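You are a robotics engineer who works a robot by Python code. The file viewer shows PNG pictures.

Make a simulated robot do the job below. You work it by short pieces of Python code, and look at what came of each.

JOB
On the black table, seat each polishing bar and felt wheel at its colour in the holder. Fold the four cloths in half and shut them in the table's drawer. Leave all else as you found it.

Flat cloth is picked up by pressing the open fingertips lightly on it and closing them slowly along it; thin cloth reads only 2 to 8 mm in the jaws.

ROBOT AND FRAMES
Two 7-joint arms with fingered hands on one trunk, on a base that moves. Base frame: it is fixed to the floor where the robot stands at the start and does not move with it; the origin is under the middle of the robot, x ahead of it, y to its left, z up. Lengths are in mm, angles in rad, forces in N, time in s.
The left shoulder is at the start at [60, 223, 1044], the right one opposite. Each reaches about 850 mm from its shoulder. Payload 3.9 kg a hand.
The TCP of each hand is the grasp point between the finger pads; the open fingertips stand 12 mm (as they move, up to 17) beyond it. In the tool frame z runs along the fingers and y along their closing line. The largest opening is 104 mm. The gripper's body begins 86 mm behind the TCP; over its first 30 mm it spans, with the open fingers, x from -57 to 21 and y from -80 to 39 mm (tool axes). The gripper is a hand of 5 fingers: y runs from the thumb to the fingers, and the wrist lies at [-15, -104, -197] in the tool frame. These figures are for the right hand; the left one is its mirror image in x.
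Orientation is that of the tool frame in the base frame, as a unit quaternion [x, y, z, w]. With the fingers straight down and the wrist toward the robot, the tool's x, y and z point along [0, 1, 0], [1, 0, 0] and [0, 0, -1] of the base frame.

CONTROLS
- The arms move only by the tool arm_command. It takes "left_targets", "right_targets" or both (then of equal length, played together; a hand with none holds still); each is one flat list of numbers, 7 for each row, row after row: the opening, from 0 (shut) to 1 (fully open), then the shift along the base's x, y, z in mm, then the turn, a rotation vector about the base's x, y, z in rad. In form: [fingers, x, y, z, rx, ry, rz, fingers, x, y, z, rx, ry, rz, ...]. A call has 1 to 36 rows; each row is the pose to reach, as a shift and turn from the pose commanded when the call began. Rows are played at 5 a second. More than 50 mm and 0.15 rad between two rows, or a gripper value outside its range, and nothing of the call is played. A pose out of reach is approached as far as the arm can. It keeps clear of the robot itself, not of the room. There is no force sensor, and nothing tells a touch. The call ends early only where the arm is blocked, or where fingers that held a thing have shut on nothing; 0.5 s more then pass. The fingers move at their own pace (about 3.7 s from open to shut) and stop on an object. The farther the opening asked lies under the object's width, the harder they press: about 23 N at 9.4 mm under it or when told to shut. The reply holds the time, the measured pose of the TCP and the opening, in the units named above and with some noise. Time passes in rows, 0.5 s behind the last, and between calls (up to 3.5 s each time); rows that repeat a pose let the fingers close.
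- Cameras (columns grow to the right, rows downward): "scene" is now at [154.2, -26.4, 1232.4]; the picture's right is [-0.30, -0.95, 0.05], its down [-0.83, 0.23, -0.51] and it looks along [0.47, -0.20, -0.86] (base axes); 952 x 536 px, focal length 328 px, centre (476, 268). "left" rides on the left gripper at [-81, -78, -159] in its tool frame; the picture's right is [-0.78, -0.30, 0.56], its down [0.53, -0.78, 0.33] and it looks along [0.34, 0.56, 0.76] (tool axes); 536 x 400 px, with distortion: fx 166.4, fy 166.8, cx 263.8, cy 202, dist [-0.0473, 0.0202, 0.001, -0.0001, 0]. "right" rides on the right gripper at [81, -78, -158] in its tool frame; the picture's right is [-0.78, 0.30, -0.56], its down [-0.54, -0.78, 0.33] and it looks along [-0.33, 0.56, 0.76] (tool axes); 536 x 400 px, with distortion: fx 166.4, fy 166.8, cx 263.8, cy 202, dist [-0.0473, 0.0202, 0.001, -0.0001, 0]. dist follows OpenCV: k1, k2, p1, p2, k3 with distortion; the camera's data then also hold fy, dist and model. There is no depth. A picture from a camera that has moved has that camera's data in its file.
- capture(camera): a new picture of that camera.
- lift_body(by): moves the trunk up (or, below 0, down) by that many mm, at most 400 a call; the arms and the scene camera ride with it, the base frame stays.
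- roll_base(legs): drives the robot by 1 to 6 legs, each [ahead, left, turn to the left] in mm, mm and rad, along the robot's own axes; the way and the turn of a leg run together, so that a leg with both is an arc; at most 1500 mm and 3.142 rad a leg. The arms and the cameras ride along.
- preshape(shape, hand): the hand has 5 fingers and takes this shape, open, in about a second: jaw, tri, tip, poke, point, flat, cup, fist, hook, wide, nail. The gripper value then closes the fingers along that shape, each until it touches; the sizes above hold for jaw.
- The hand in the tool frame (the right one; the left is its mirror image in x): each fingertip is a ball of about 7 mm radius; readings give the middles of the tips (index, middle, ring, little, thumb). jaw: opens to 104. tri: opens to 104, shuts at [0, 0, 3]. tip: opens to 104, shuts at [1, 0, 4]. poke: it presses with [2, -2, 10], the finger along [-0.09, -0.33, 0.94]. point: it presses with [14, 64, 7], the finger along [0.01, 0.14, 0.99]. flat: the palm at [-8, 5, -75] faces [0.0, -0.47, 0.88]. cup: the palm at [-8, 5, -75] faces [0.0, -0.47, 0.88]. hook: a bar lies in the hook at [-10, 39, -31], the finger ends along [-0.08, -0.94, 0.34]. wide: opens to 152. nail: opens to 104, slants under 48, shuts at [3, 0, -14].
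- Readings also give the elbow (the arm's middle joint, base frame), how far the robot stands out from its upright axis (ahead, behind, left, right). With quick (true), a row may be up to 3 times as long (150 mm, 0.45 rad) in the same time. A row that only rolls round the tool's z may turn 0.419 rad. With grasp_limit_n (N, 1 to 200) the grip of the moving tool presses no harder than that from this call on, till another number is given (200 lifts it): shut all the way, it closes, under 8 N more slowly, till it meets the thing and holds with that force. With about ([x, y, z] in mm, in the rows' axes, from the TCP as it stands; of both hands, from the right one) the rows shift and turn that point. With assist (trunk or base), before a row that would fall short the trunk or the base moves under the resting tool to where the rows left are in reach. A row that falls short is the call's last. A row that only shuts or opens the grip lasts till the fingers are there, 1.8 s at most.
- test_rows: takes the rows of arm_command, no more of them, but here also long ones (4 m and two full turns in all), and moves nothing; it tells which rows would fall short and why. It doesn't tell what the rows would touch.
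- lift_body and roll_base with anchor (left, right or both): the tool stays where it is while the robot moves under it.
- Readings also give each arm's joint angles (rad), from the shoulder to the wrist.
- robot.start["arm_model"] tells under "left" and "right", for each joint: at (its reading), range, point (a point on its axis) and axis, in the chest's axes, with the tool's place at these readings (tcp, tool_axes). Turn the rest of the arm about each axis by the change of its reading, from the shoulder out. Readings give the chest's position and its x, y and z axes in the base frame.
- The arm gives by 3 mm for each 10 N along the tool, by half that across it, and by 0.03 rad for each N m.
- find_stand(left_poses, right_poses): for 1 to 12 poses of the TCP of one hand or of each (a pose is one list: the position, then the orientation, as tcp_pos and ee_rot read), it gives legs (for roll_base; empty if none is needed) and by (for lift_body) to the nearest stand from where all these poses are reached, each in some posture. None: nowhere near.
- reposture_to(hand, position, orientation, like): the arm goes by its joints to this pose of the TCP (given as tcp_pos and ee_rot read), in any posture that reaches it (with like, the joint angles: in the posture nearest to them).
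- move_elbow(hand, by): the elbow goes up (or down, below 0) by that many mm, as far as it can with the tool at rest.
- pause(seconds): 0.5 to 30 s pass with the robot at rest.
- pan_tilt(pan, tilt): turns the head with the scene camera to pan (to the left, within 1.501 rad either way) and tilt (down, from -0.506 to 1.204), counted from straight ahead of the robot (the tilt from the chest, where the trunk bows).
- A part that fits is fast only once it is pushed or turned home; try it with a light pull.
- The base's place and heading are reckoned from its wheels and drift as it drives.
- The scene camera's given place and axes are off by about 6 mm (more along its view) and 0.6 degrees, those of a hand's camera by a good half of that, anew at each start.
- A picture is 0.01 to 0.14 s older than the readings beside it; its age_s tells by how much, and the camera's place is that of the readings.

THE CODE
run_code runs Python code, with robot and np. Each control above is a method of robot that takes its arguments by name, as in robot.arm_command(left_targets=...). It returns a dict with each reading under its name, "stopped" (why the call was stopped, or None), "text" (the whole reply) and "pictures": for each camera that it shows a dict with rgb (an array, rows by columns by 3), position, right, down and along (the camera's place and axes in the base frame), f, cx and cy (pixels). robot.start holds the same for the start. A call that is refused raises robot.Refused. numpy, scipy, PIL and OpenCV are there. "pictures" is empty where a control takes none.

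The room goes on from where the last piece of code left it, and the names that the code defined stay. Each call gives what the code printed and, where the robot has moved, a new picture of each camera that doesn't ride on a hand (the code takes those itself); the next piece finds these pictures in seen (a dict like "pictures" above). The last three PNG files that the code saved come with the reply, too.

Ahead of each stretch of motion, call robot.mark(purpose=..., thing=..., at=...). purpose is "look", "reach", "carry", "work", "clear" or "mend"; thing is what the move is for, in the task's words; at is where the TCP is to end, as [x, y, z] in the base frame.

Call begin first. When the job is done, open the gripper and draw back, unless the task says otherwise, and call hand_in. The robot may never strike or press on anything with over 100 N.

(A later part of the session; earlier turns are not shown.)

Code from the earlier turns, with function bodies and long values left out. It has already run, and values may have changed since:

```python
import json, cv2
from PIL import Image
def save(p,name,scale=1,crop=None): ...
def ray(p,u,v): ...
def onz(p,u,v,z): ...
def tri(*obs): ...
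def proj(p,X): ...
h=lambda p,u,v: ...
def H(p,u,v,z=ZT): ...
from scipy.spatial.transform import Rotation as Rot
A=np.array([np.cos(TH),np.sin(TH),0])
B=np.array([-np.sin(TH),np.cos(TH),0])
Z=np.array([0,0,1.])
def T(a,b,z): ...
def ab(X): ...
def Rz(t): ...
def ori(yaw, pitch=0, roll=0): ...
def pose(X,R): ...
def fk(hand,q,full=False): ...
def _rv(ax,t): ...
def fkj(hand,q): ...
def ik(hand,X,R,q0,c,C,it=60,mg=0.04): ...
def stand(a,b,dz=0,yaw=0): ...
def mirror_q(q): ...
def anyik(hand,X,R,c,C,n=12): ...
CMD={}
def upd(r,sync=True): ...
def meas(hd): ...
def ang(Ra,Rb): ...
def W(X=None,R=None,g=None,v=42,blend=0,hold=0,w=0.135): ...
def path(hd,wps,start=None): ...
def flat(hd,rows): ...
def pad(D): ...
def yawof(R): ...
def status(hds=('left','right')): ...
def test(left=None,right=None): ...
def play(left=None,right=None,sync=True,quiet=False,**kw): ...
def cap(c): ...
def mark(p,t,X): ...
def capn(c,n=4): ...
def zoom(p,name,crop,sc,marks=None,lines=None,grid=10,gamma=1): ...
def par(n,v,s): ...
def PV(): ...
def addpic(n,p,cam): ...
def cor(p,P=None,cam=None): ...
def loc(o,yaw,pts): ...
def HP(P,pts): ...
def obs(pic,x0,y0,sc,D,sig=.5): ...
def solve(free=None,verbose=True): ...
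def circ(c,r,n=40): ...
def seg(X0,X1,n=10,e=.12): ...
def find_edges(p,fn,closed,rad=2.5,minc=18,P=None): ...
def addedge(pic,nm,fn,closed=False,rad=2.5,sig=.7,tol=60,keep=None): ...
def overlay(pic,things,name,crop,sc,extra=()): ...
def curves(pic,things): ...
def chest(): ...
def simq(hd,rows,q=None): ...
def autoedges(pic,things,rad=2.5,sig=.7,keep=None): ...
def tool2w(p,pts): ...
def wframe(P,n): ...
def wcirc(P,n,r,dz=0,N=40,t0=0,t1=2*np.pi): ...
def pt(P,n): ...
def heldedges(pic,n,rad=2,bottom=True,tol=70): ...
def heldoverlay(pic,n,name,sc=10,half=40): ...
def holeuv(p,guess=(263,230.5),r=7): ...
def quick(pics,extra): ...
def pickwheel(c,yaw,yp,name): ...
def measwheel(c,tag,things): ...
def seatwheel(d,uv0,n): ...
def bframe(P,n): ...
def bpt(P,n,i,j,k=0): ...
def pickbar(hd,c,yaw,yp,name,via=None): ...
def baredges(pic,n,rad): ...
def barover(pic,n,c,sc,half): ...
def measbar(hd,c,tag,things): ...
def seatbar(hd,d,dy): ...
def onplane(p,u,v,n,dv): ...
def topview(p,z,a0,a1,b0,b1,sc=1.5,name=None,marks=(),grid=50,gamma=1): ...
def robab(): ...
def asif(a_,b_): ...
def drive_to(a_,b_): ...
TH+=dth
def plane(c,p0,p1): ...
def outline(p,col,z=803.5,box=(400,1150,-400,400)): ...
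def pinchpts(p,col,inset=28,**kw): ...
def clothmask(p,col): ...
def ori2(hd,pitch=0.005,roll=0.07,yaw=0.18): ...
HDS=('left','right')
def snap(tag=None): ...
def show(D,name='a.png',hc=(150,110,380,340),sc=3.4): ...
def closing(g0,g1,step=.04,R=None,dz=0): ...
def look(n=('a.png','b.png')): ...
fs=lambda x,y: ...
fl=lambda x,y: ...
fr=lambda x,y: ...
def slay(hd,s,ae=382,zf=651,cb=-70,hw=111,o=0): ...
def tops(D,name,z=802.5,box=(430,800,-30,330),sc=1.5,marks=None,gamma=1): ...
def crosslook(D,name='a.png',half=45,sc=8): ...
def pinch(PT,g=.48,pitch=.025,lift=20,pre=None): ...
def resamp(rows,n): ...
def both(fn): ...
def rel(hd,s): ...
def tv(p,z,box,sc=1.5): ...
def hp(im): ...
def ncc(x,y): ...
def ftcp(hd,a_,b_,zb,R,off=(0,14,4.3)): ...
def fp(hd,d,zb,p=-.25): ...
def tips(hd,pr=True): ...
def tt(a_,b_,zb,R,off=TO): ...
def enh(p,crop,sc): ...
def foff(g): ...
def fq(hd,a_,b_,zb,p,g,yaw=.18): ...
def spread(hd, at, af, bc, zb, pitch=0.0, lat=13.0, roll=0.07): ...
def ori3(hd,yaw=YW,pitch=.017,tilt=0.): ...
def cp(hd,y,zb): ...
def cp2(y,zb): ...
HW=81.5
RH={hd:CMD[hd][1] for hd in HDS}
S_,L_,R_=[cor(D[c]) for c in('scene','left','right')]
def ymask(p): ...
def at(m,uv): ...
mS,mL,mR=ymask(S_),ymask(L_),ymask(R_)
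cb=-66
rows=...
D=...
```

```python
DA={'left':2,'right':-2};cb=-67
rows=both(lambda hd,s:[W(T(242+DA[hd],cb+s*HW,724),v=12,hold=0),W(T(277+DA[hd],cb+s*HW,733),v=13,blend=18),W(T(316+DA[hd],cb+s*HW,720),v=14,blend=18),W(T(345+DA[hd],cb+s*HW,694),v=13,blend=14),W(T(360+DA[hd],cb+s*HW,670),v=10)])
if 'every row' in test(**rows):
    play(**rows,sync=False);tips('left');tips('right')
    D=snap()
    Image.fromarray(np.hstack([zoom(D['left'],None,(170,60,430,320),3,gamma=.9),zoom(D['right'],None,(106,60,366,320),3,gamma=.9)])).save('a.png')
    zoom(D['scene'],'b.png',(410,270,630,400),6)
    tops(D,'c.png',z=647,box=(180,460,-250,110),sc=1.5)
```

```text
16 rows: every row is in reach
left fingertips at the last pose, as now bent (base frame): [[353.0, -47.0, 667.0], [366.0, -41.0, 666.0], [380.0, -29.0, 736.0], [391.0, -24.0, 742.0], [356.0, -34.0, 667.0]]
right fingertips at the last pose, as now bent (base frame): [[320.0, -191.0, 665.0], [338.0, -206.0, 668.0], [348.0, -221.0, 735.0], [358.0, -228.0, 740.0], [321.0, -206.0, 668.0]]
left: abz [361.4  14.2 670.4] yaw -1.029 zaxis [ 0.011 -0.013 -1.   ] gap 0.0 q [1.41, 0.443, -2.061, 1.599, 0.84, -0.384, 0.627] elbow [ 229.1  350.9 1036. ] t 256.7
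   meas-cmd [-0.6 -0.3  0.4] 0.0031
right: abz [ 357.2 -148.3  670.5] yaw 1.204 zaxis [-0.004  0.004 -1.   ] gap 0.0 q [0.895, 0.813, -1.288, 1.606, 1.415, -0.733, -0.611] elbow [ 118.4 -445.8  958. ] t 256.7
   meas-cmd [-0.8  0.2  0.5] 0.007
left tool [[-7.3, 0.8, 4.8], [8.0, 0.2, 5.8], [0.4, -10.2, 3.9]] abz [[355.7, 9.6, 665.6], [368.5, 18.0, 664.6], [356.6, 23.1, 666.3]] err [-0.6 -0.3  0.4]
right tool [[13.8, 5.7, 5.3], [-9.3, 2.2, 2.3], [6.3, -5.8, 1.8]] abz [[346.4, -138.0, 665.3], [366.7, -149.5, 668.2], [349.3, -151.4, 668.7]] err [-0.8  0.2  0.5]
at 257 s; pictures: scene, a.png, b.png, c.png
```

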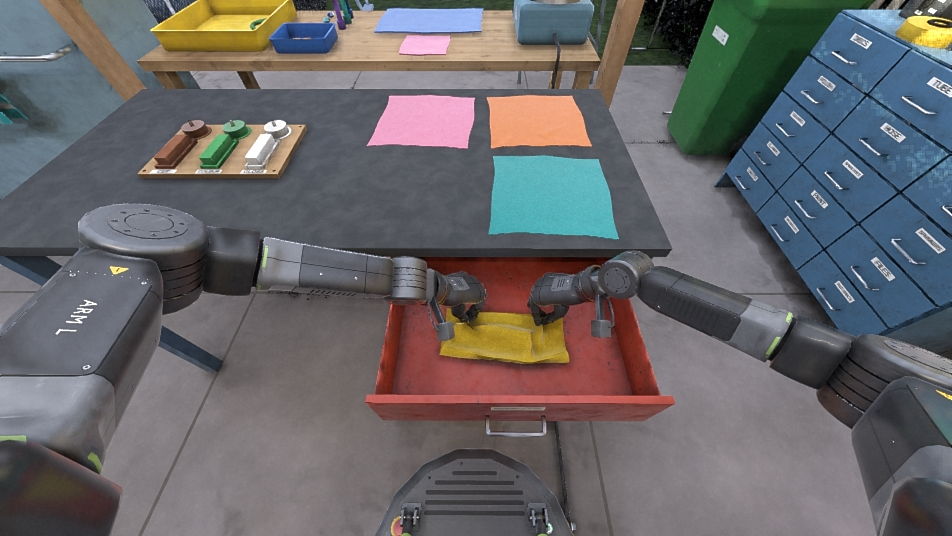

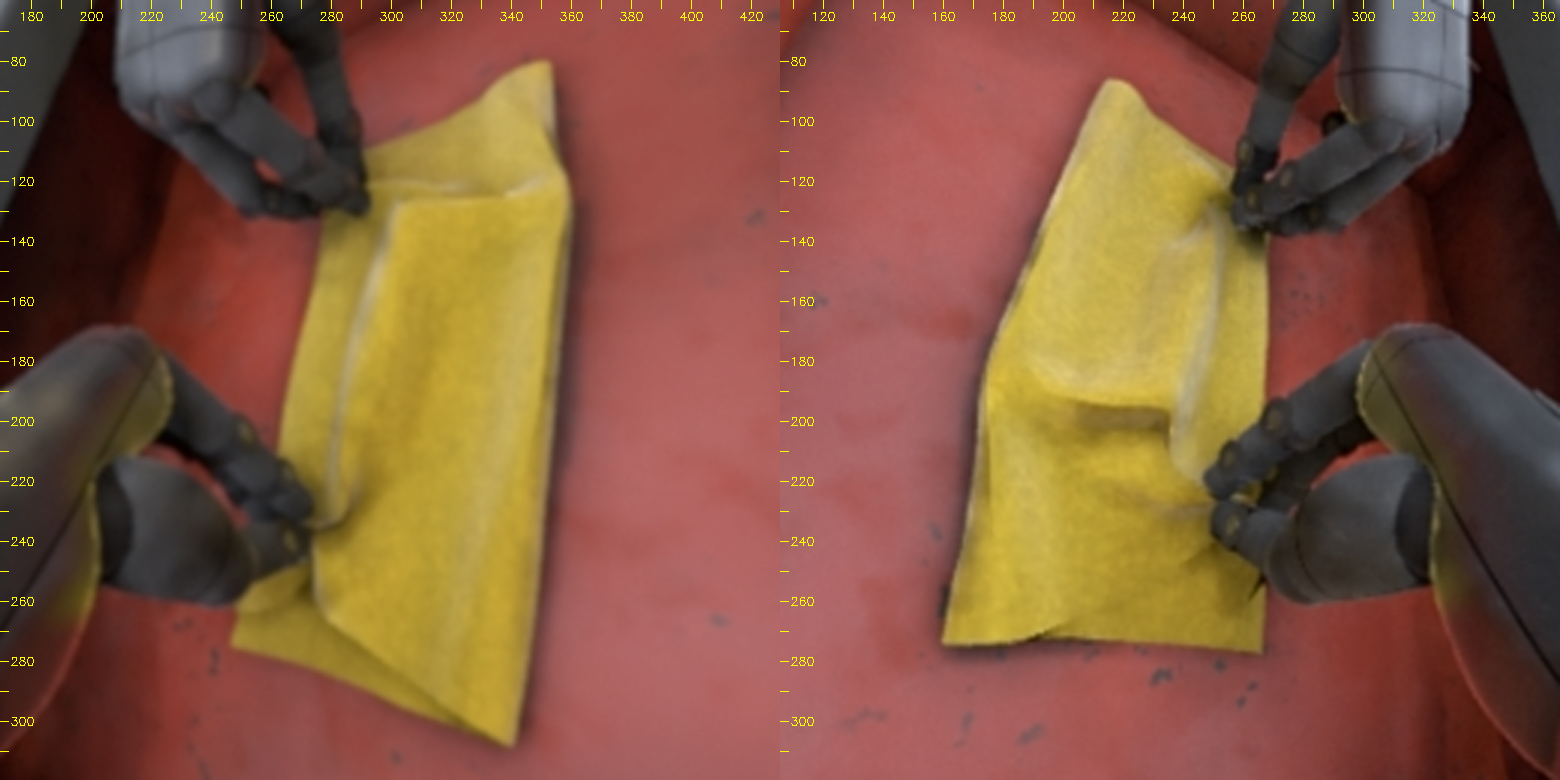

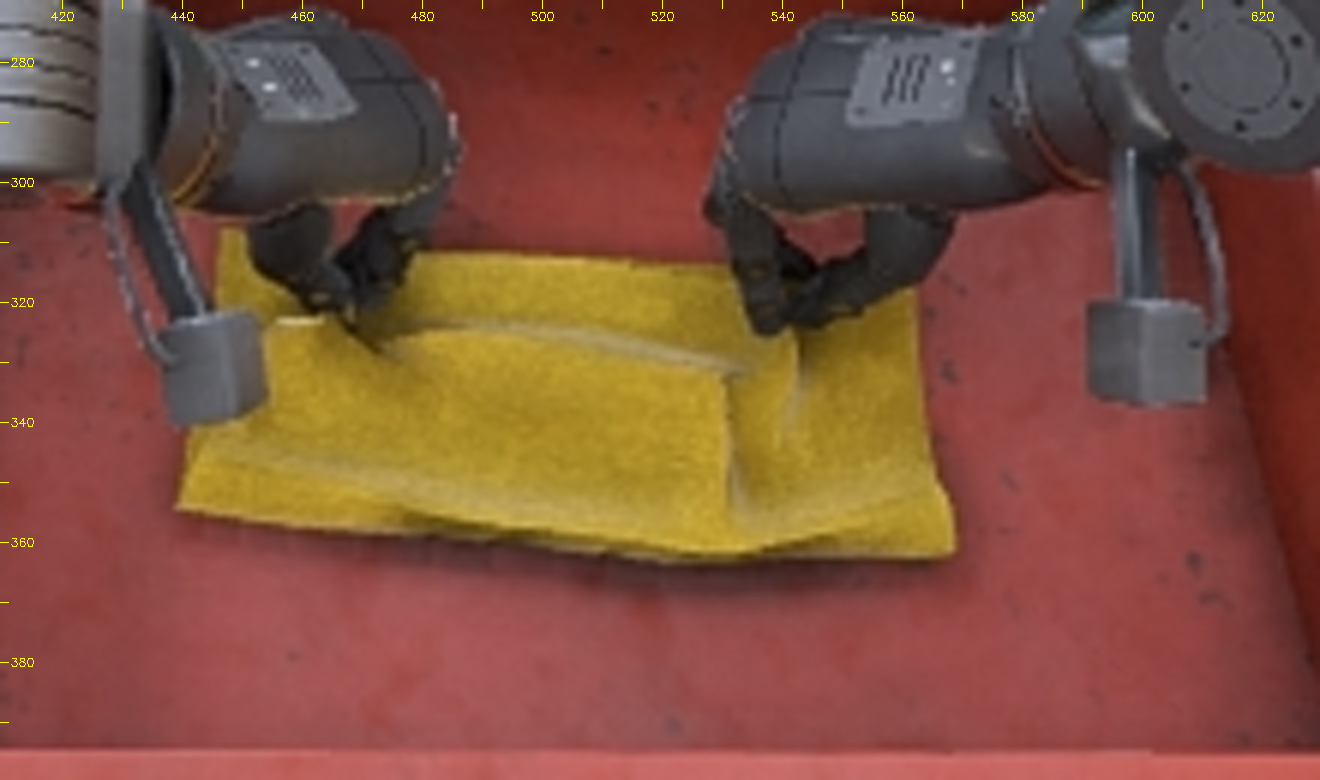

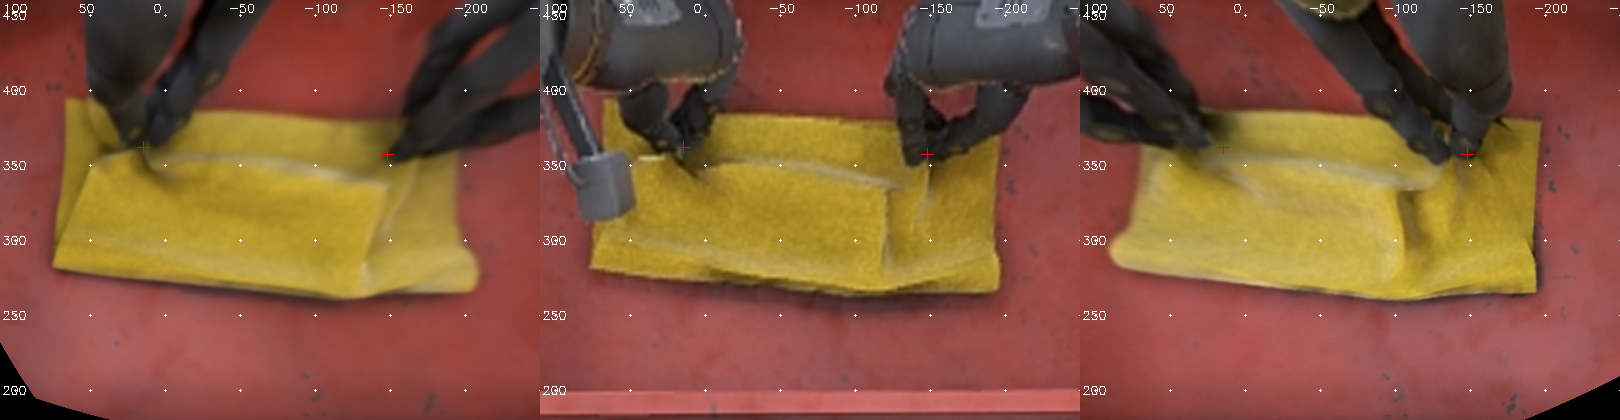

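```python
DA={'left':6,'right':-6}
def tl(hd,t):return Rz(TH)@Rot.from_rotvec([0,-t,0]).as_matrix()@Rz(-TH)@RH[hd]
rows=both(lambda hd,s:[W(T(328+DA[hd],cb+s*HW,708),tl(hd,-.05),v=17,blend=18),W(T(280+DA[hd],cb+s*HW,730),tl(hd,-.12),v=17,blend=18),W(T(232+DA[hd],cb+s*HW,702),tl(hd,-.2),v=13),W(T(280+DA[hd],cb+s*HW,702),tl(hd,-.12),v=13,blend=18),W(T(328+DA[hd],cb+s*HW,689),tl(hd,-.04),v=13,blend=14),W(T(360+DA[hd],cb+s*HW,669),tl(hd,0),v=10)])
if 'every row' in test(**rows):
    mark('mend','yellow cloth: shift the fold to the middle',rows['left'][-1][0])
    play(**rows,sync=False);tips('left');tips('right')
    D=snap()
    Image.fromarray(np.hstack([zoom(D['left'],None,(170,60,430,320),3,gamma=.9),zoom(D['right'],None,(106,60,366,320),3,gamma=.9)])).save('a.png')
    zoom(D['scene'],'b.png',(410,270,630,400),6)
    tops(D,'c.png',z=647,box=(180,460,-250,110),sc=1.5)
```

```text
23 rows: every row is in reach
left fingertips at the last pose, as now bent (base frame): [[356.0, -48.0, 666.0], [370.0, -42.0, 665.0], [384.0, -30.0, 735.0], [395.0, -24.0, 741.0], [360.0, -34.0, 666.0]]
right fingertips at the last pose, as now bent (base frame): [[316.0, -191.0, 664.0], [334.0, -206.0, 667.0], [344.0, -220.0, 734.0], [354.0, -227.0, 739.0], [317.0, -205.0, 667.0]]
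left: abz [365.1  13.4 669.6] yaw -1.031 zaxis [ 0.01  -0.011 -1.   ] gap 0.0 q [1.414, 0.429, -2.073, 1.576, 0.857, -0.368, 0.614] elbow [ 230.9  346.1 1039. ] t 261.7
   meas-cmd [-0.9 -1.1  0.6] 0.004
right: abz [ 353.2 -148.3  669.9] yaw 1.200 zaxis [-0.005  0.007 -1.   ] gap 0.0 q [0.885, 0.819, -1.29, 1.614, 1.41, -0.724, -0.606] elbow [ 115.4 -446.3  959. ] t 261.7
   meas-cmd [-0.8  0.2  0.9] 0.0085
left tool [[-8.6, 0.0, 3.5], [6.6, 1.3, 4.9], [0.4, -10.2, 3.9]] abz [[357.8, 9.0, 666.1], [371.5, 15.7, 664.7], [360.3, 22.3, 665.5]] err [-0.9 -1.1  0.6]
right tool [[13.8, 5.7, 5.3], [-9.3, 2.2, 2.3], [6.3, -5.8, 1.8]] abz [[342.4, -138.0, 664.7], [362.6, -149.6, 667.5], [345.2, -151.4, 668.1]] err [-0.8  0.2  0.9]
at 262 s; pictures: scene, a.png, b.png, c.png
```

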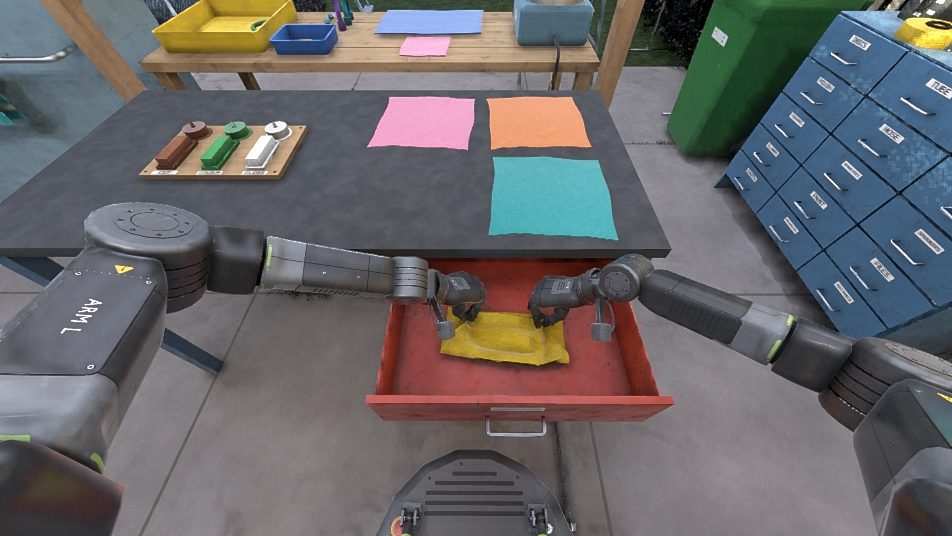

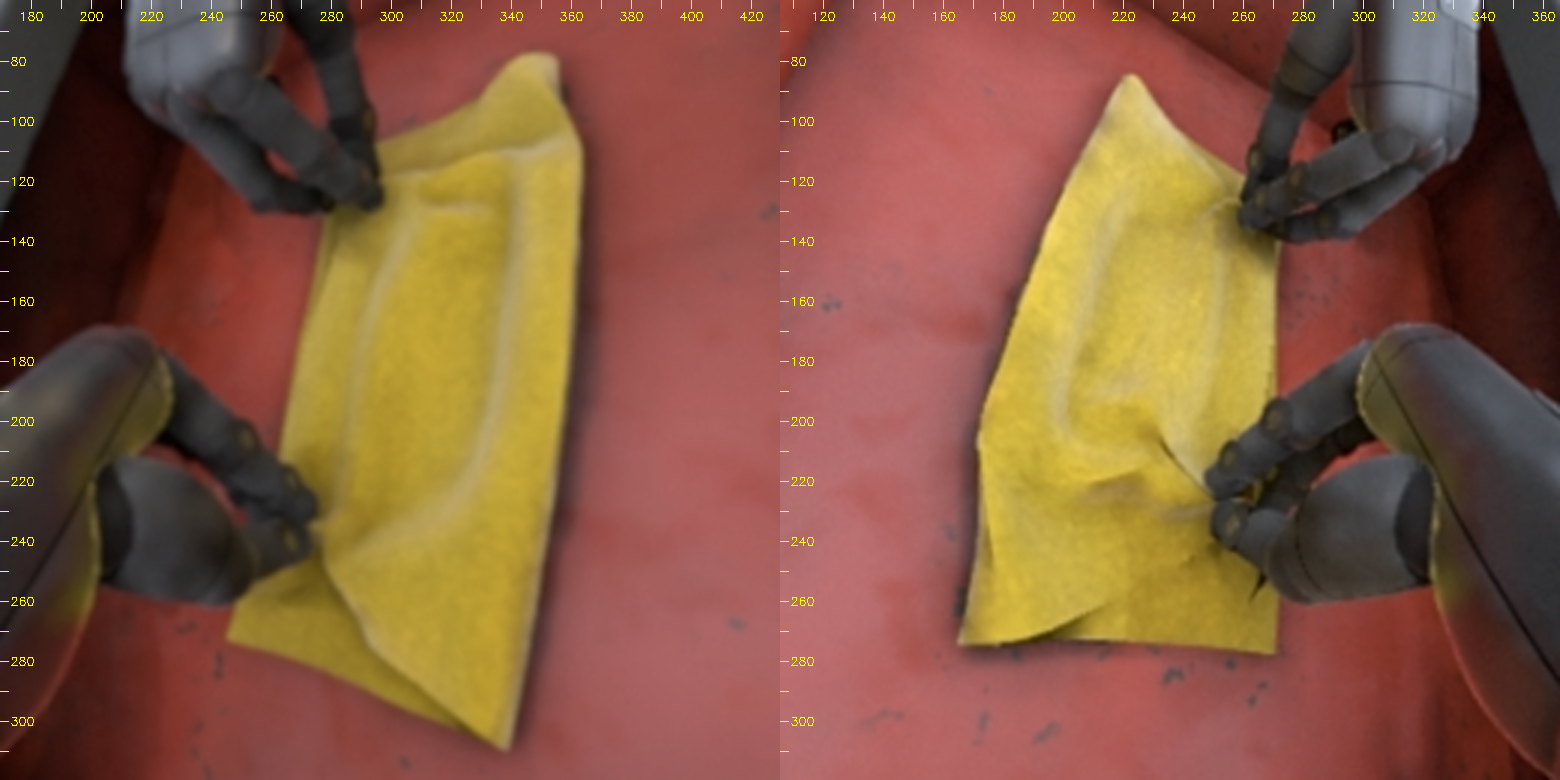

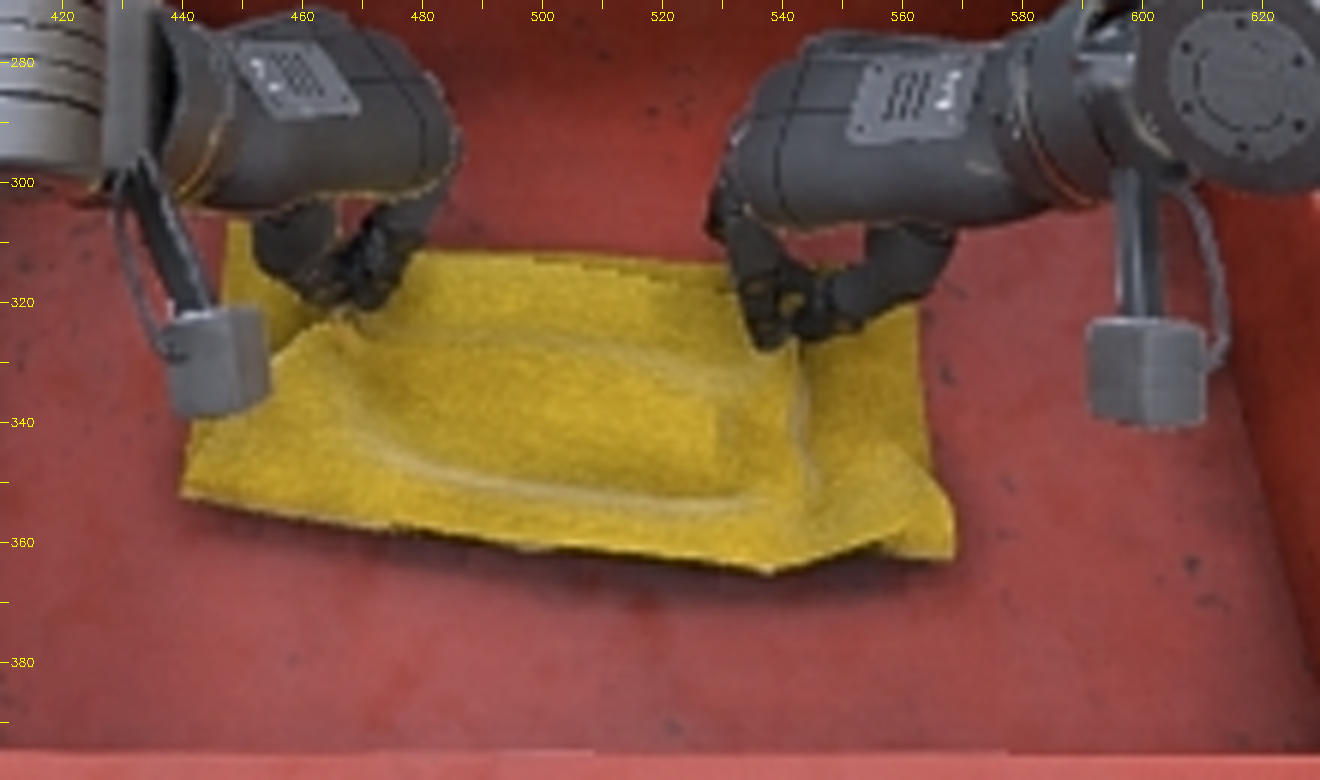

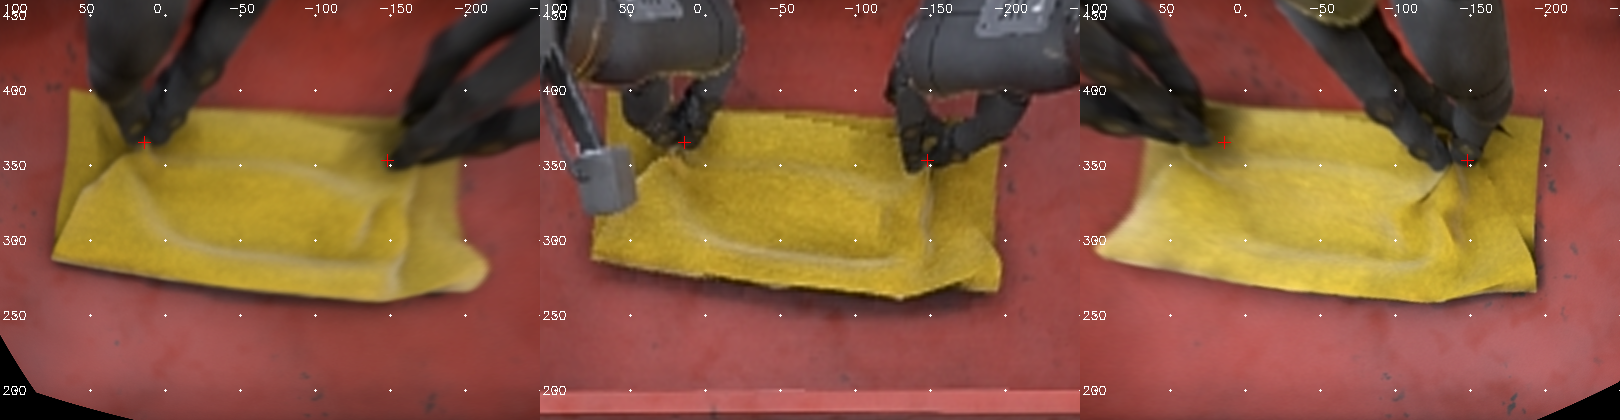

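```python
P0={hd:CMD[hd][0].copy() for hd in HDS}
rows={hd:[(P0[hd]-RH[hd][:,1]*3.2*k-Z*min(k,3)*.7,RH[hd],.42) for k in range(1,9)] for hd in HDS}
mark('clear','yellow cloth',rows['left'][-1][0])
play(**rows,sync=False);tips('left');tips('right')
D=snap()
Image.fromarray(np.hstack([zoom(D['left'],None,(170,60,430,320),3,gamma=.9),zoom(D['right'],None,(106,60,366,320),3,gamma=.9)])).save('a.png')
zoom(D['scene'],'b.png',(410,270,630,400),6)
tops(D,'c.png',z=647,box=(180,460,-250,110),sc=1.5)
```

```text
left: abz [352.   36.2 667.3] yaw -1.029 zaxis [ 0.01  -0.011 -1.   ] gap 42.5 q [1.395, 0.51, -2.063, 1.642, 0.801, -0.375, 0.618] elbow [ 219.   369.5 1036. ] t 264.3
   meas-cmd [-0.8 -0.2  0.8] 0.004
right: abz [ 343.9 -172.7  667.1] yaw 1.200 zaxis [-0.003  0.006 -1.   ] gap 44.3 q [0.855, 0.878, -1.274, 1.632, 1.459, -0.71, -0.674] elbow [ 100.6 -460.9  964. ] t 264.3
   meas-cmd [-0.8 -0.3  0.2] 0.0072
left tool [[-8.8, 29.3, 3.7], [8.8, 29.1, 4.1], [0.4, -30.0, 2.7]] abz [[359.6, 6.6, 664.0], [374.6, 15.8, 663.7], [336.9, 62.1, 664.2]] err [-0.8 -0.2  0.8]
right tool [[9.6, 28.5, 3.2], [-9.0, 28.8, 3.7], [0.7, -29.5, 3.8]] abz [[345.3, -142.6, 664.1], [362.7, -149.1, 663.5], [332.6, -199.9, 663.2]] err [-0.8 -0.3  0.2]
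at 264 s; pictures: scene, a.png, b.png, c.png
```

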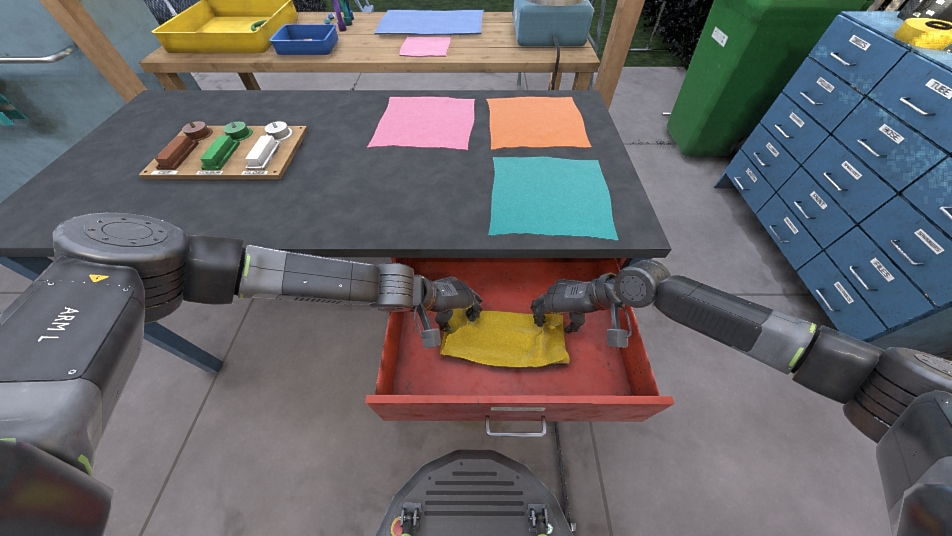

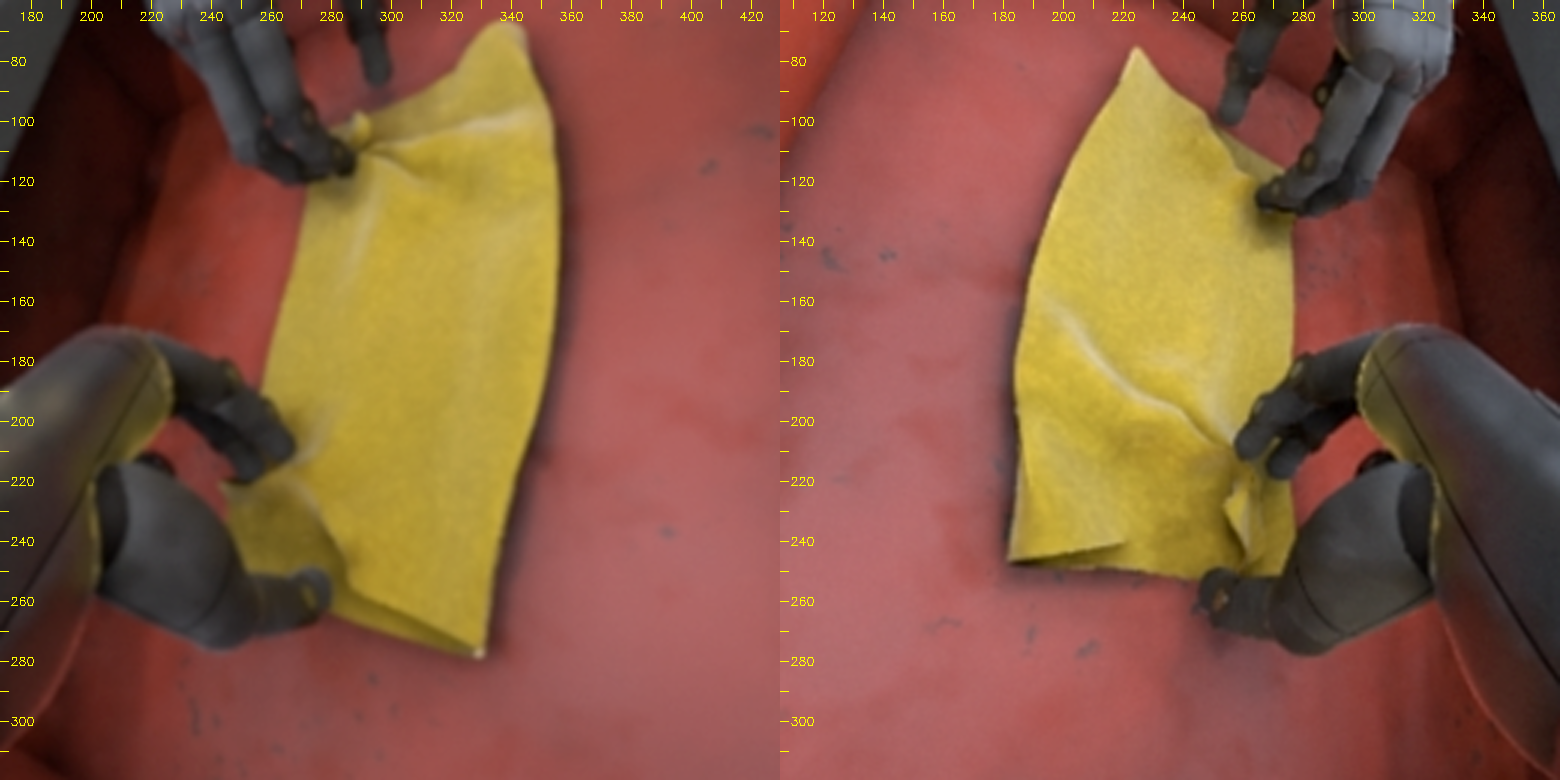

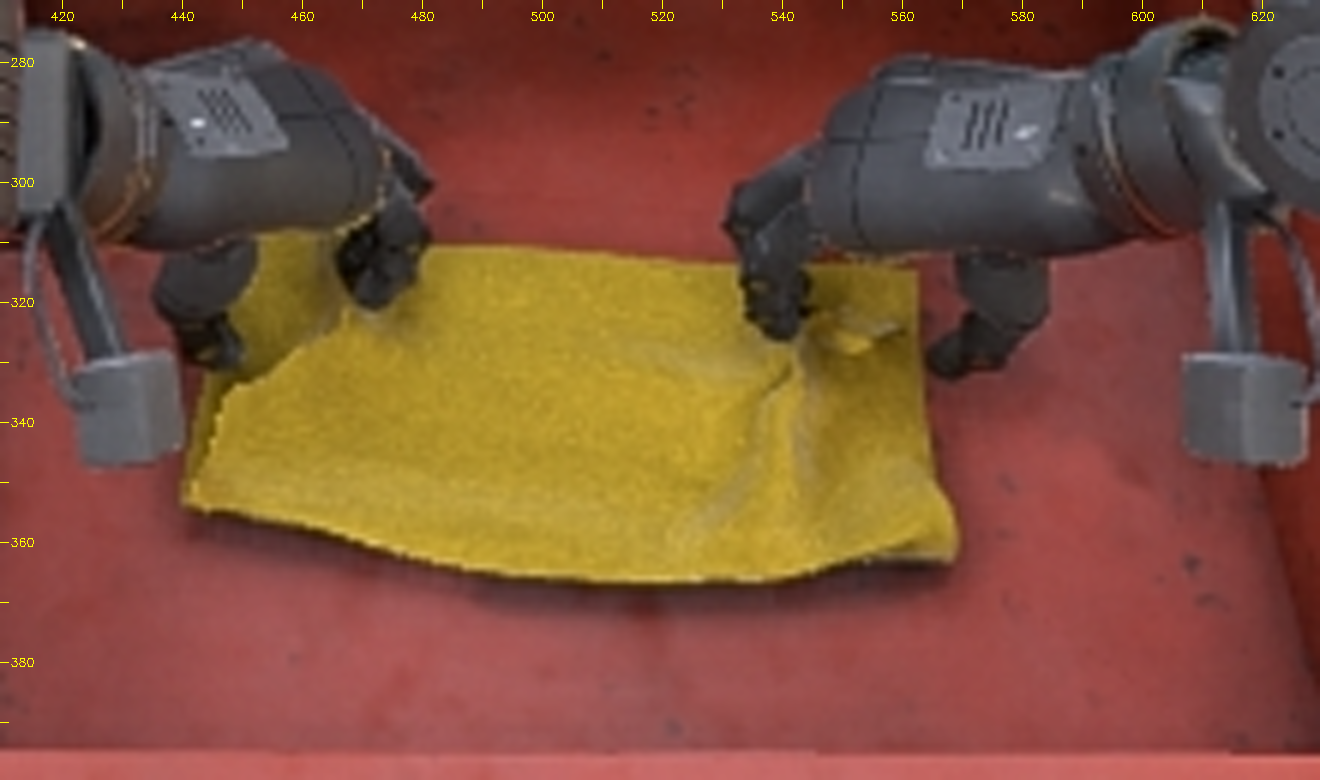

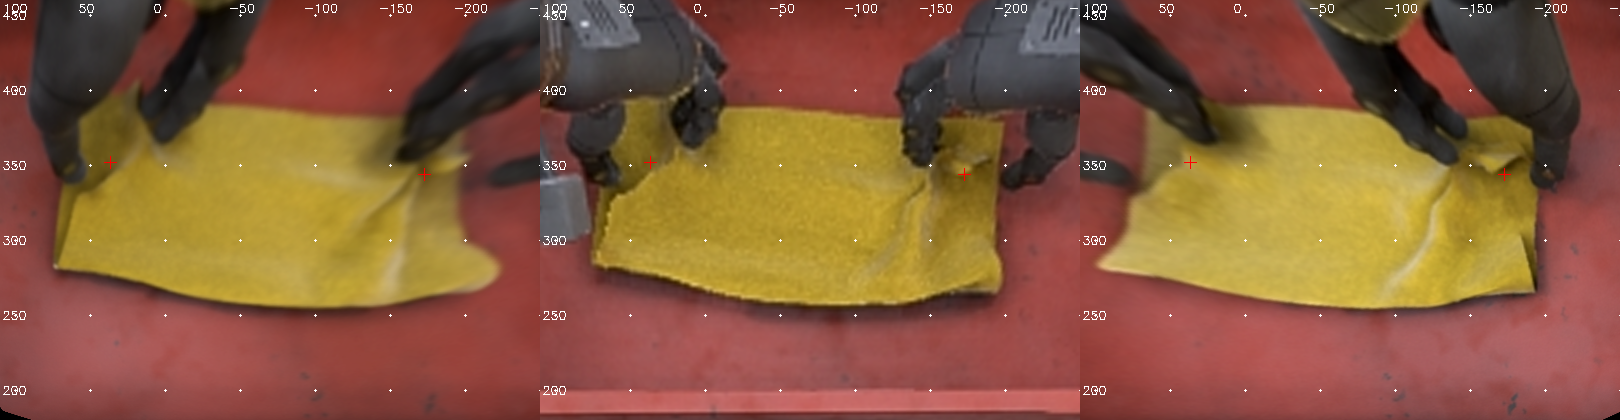

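```python
D={c:capn(c,6) for c in('scene','left','right')}
for c in D:D[c]['cam']=c
def enh(p,crop,sc,lo=None):
    x0,y0,x1,y1=crop;im=p['rgb'][y0:y1,x0:x1].astype(np.float32)
    m=((im[...,1]-im[...,2])/(im[...,1]+im[...,2]+1))>.13;g=im[...,1];l,h=np.percentile(g[m],[.5,99.8])
    o=np.clip((im-l*.75)/(h-l*.75),0,1)*255
    q=dict(p);r=p['rgb'].copy();r[y0:y1,x0:x1]=o.astype(np.uint8);q['rgb']=r
    return zoom(q,None,crop,sc)
Image.fromarray(np.vstack([np.hstack([enh(D['left'],(230,190,340,290),7),enh(D['right'],(200,60,310,160),7)]),np.hstack([enh(D['left'],(255,60,365,160),7),enh(D['right'],(180,170,290,270),7)])])).save('a.png')
Image.fromarray(np.hstack([enh(D['scene'],(432,300,492,365),11),enh(D['scene'],(515,305,575,370),11)])).save('b.png')
```

```text
at 264 s; pictures: a.png, b.png
```

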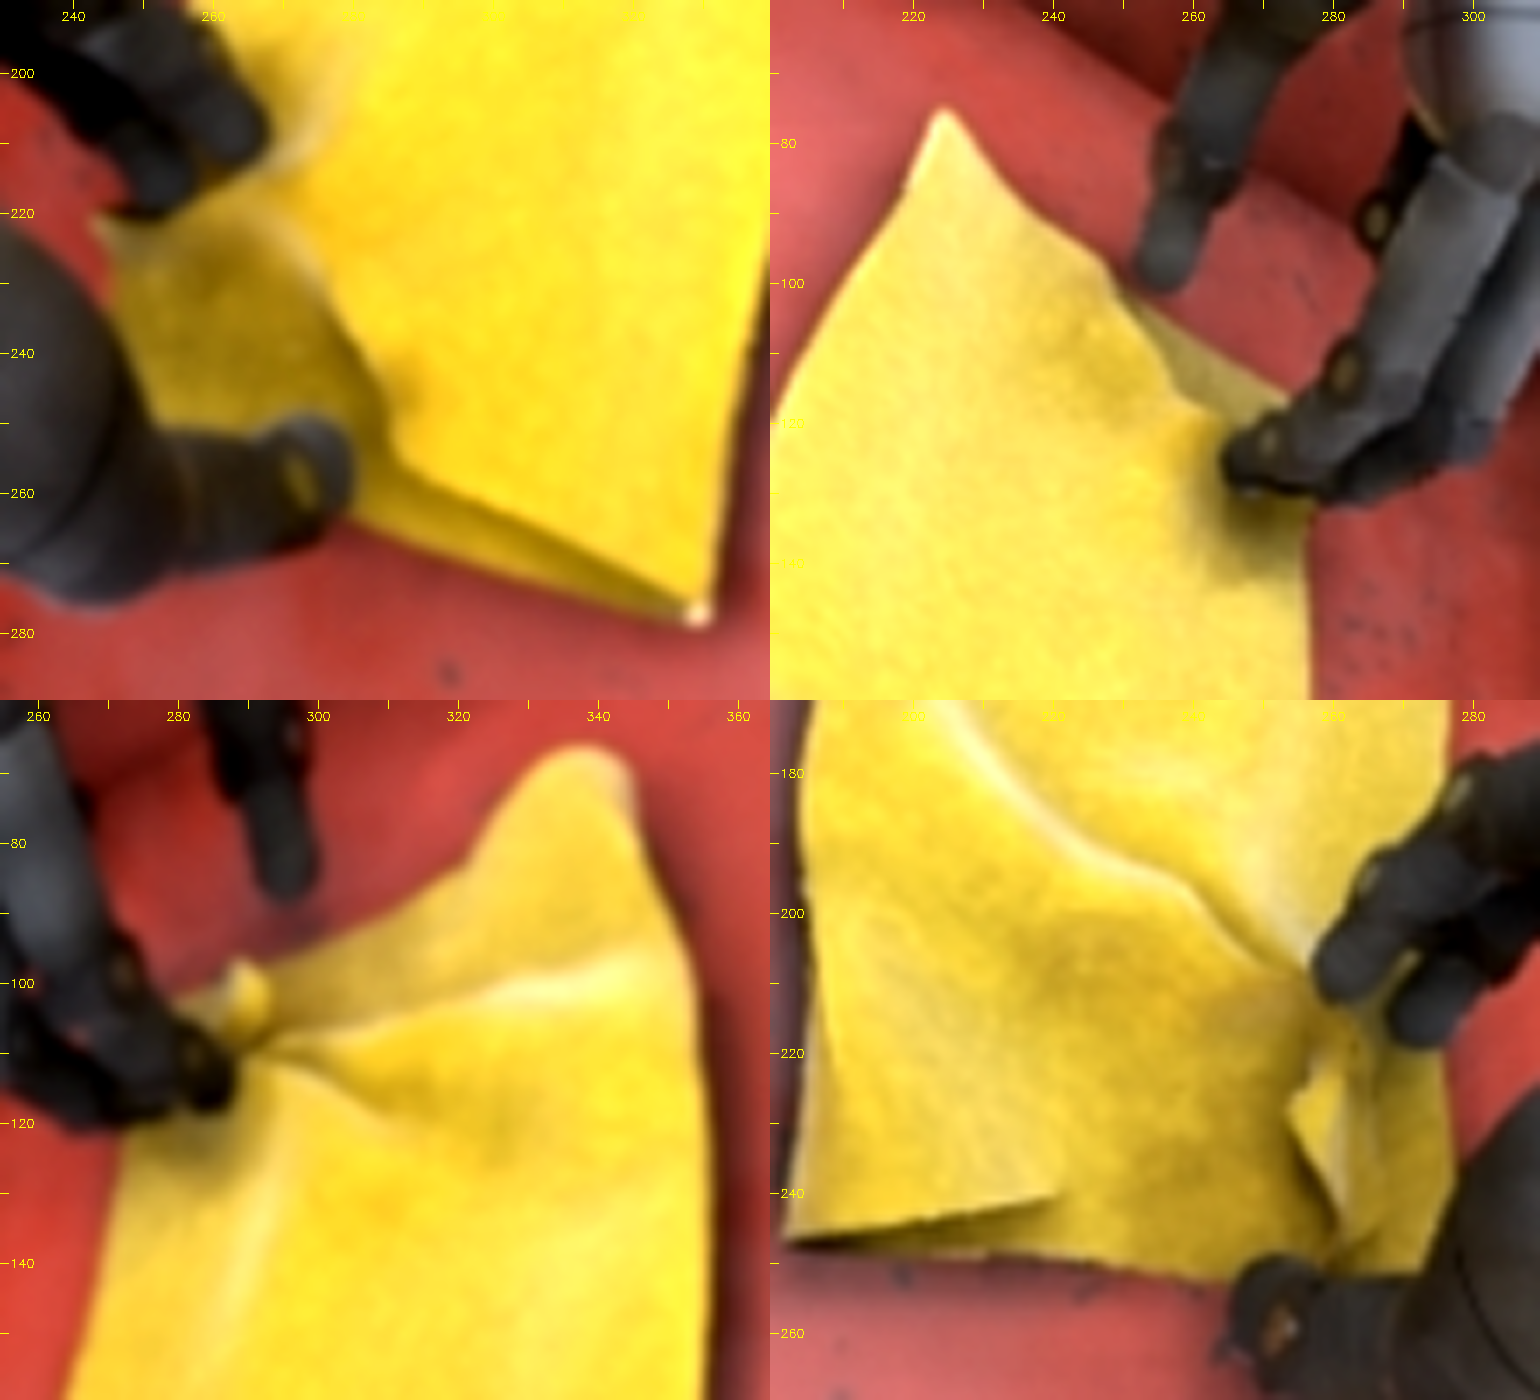

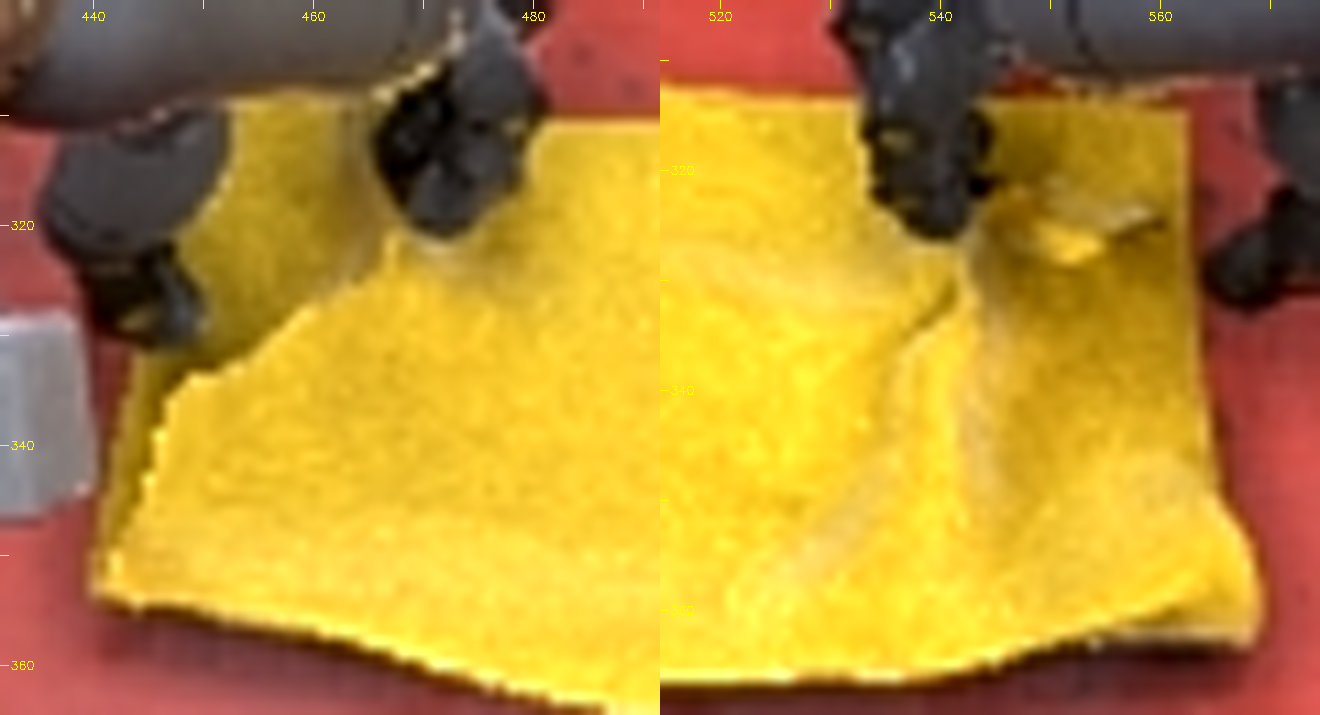

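```python
P0={hd:CMD[hd][0].copy() for hd in HDS}
rows=both(lambda hd,s:[W(P0[hd]+B*s*24+A*4+Z*1,v=6,blend=8),W(P0[hd]+B*s*32+Z*40,v=12)])
play(**rows,sync=False);tips('left');tips('right')
D={c:capn(c,3) for c in('scene','left','right')}
for c in D:D[c]['cam']=c
Image.fromarray(np.hstack([zoom(D['left'],None,(210,80,390,280),4.2,gamma=1.1),zoom(D['right'],None,(146,80,326,280),4.2,gamma=1.1)])).save('a.png')
zoom(D['scene'],'b.png',(425,290,590,380),8)
tops(D,'c.png',z=649,box=(230,430,-230,100),sc=1.65)
```

```text
left: abz [351.7  68.3 707.4] yaw -1.029 zaxis [ 0.01  -0.011 -1.   ] gap 42.5 q [1.552, 0.602, -2.15, 1.766, 0.888, -0.351, 0.595] elbow [ 213.6  397.  1079. ] t 266.4
   meas-cmd [-1.1 -0.1  0.9] 0.004
right: abz [ 343.5 -204.3  707.5] yaw 1.200 zaxis [-0.003  0.006 -1.   ] gap 44.3 q [0.906, 0.991, -1.248, 1.71, 1.552, -0.768, -0.709] elbow [  88.3 -485.1  991. ] t 266.4
   meas-cmd [-1.3  0.1  0.6] 0.0072
left tool [[-8.8, 29.3, 3.7], [8.8, 29.1, 4.1], [0.4, -30.0, 2.7]] abz [[359.3, 38.6, 704.1], [374.3, 47.9, 703.8], [336.6, 94.2, 704.3]] err [-1.1 -0.1  0.9]
right tool [[9.6, 28.5, 3.2], [-9.0, 28.8, 3.7], [0.7, -29.5, 3.8]] abz [[344.8, -174.2, 704.5], [362.3, -180.7, 703.9], [332.1, -231.5, 703.6]] err [-1.3  0.1  0.6]
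at 266 s; pictures: scene, a.png, b.png, c.png
```

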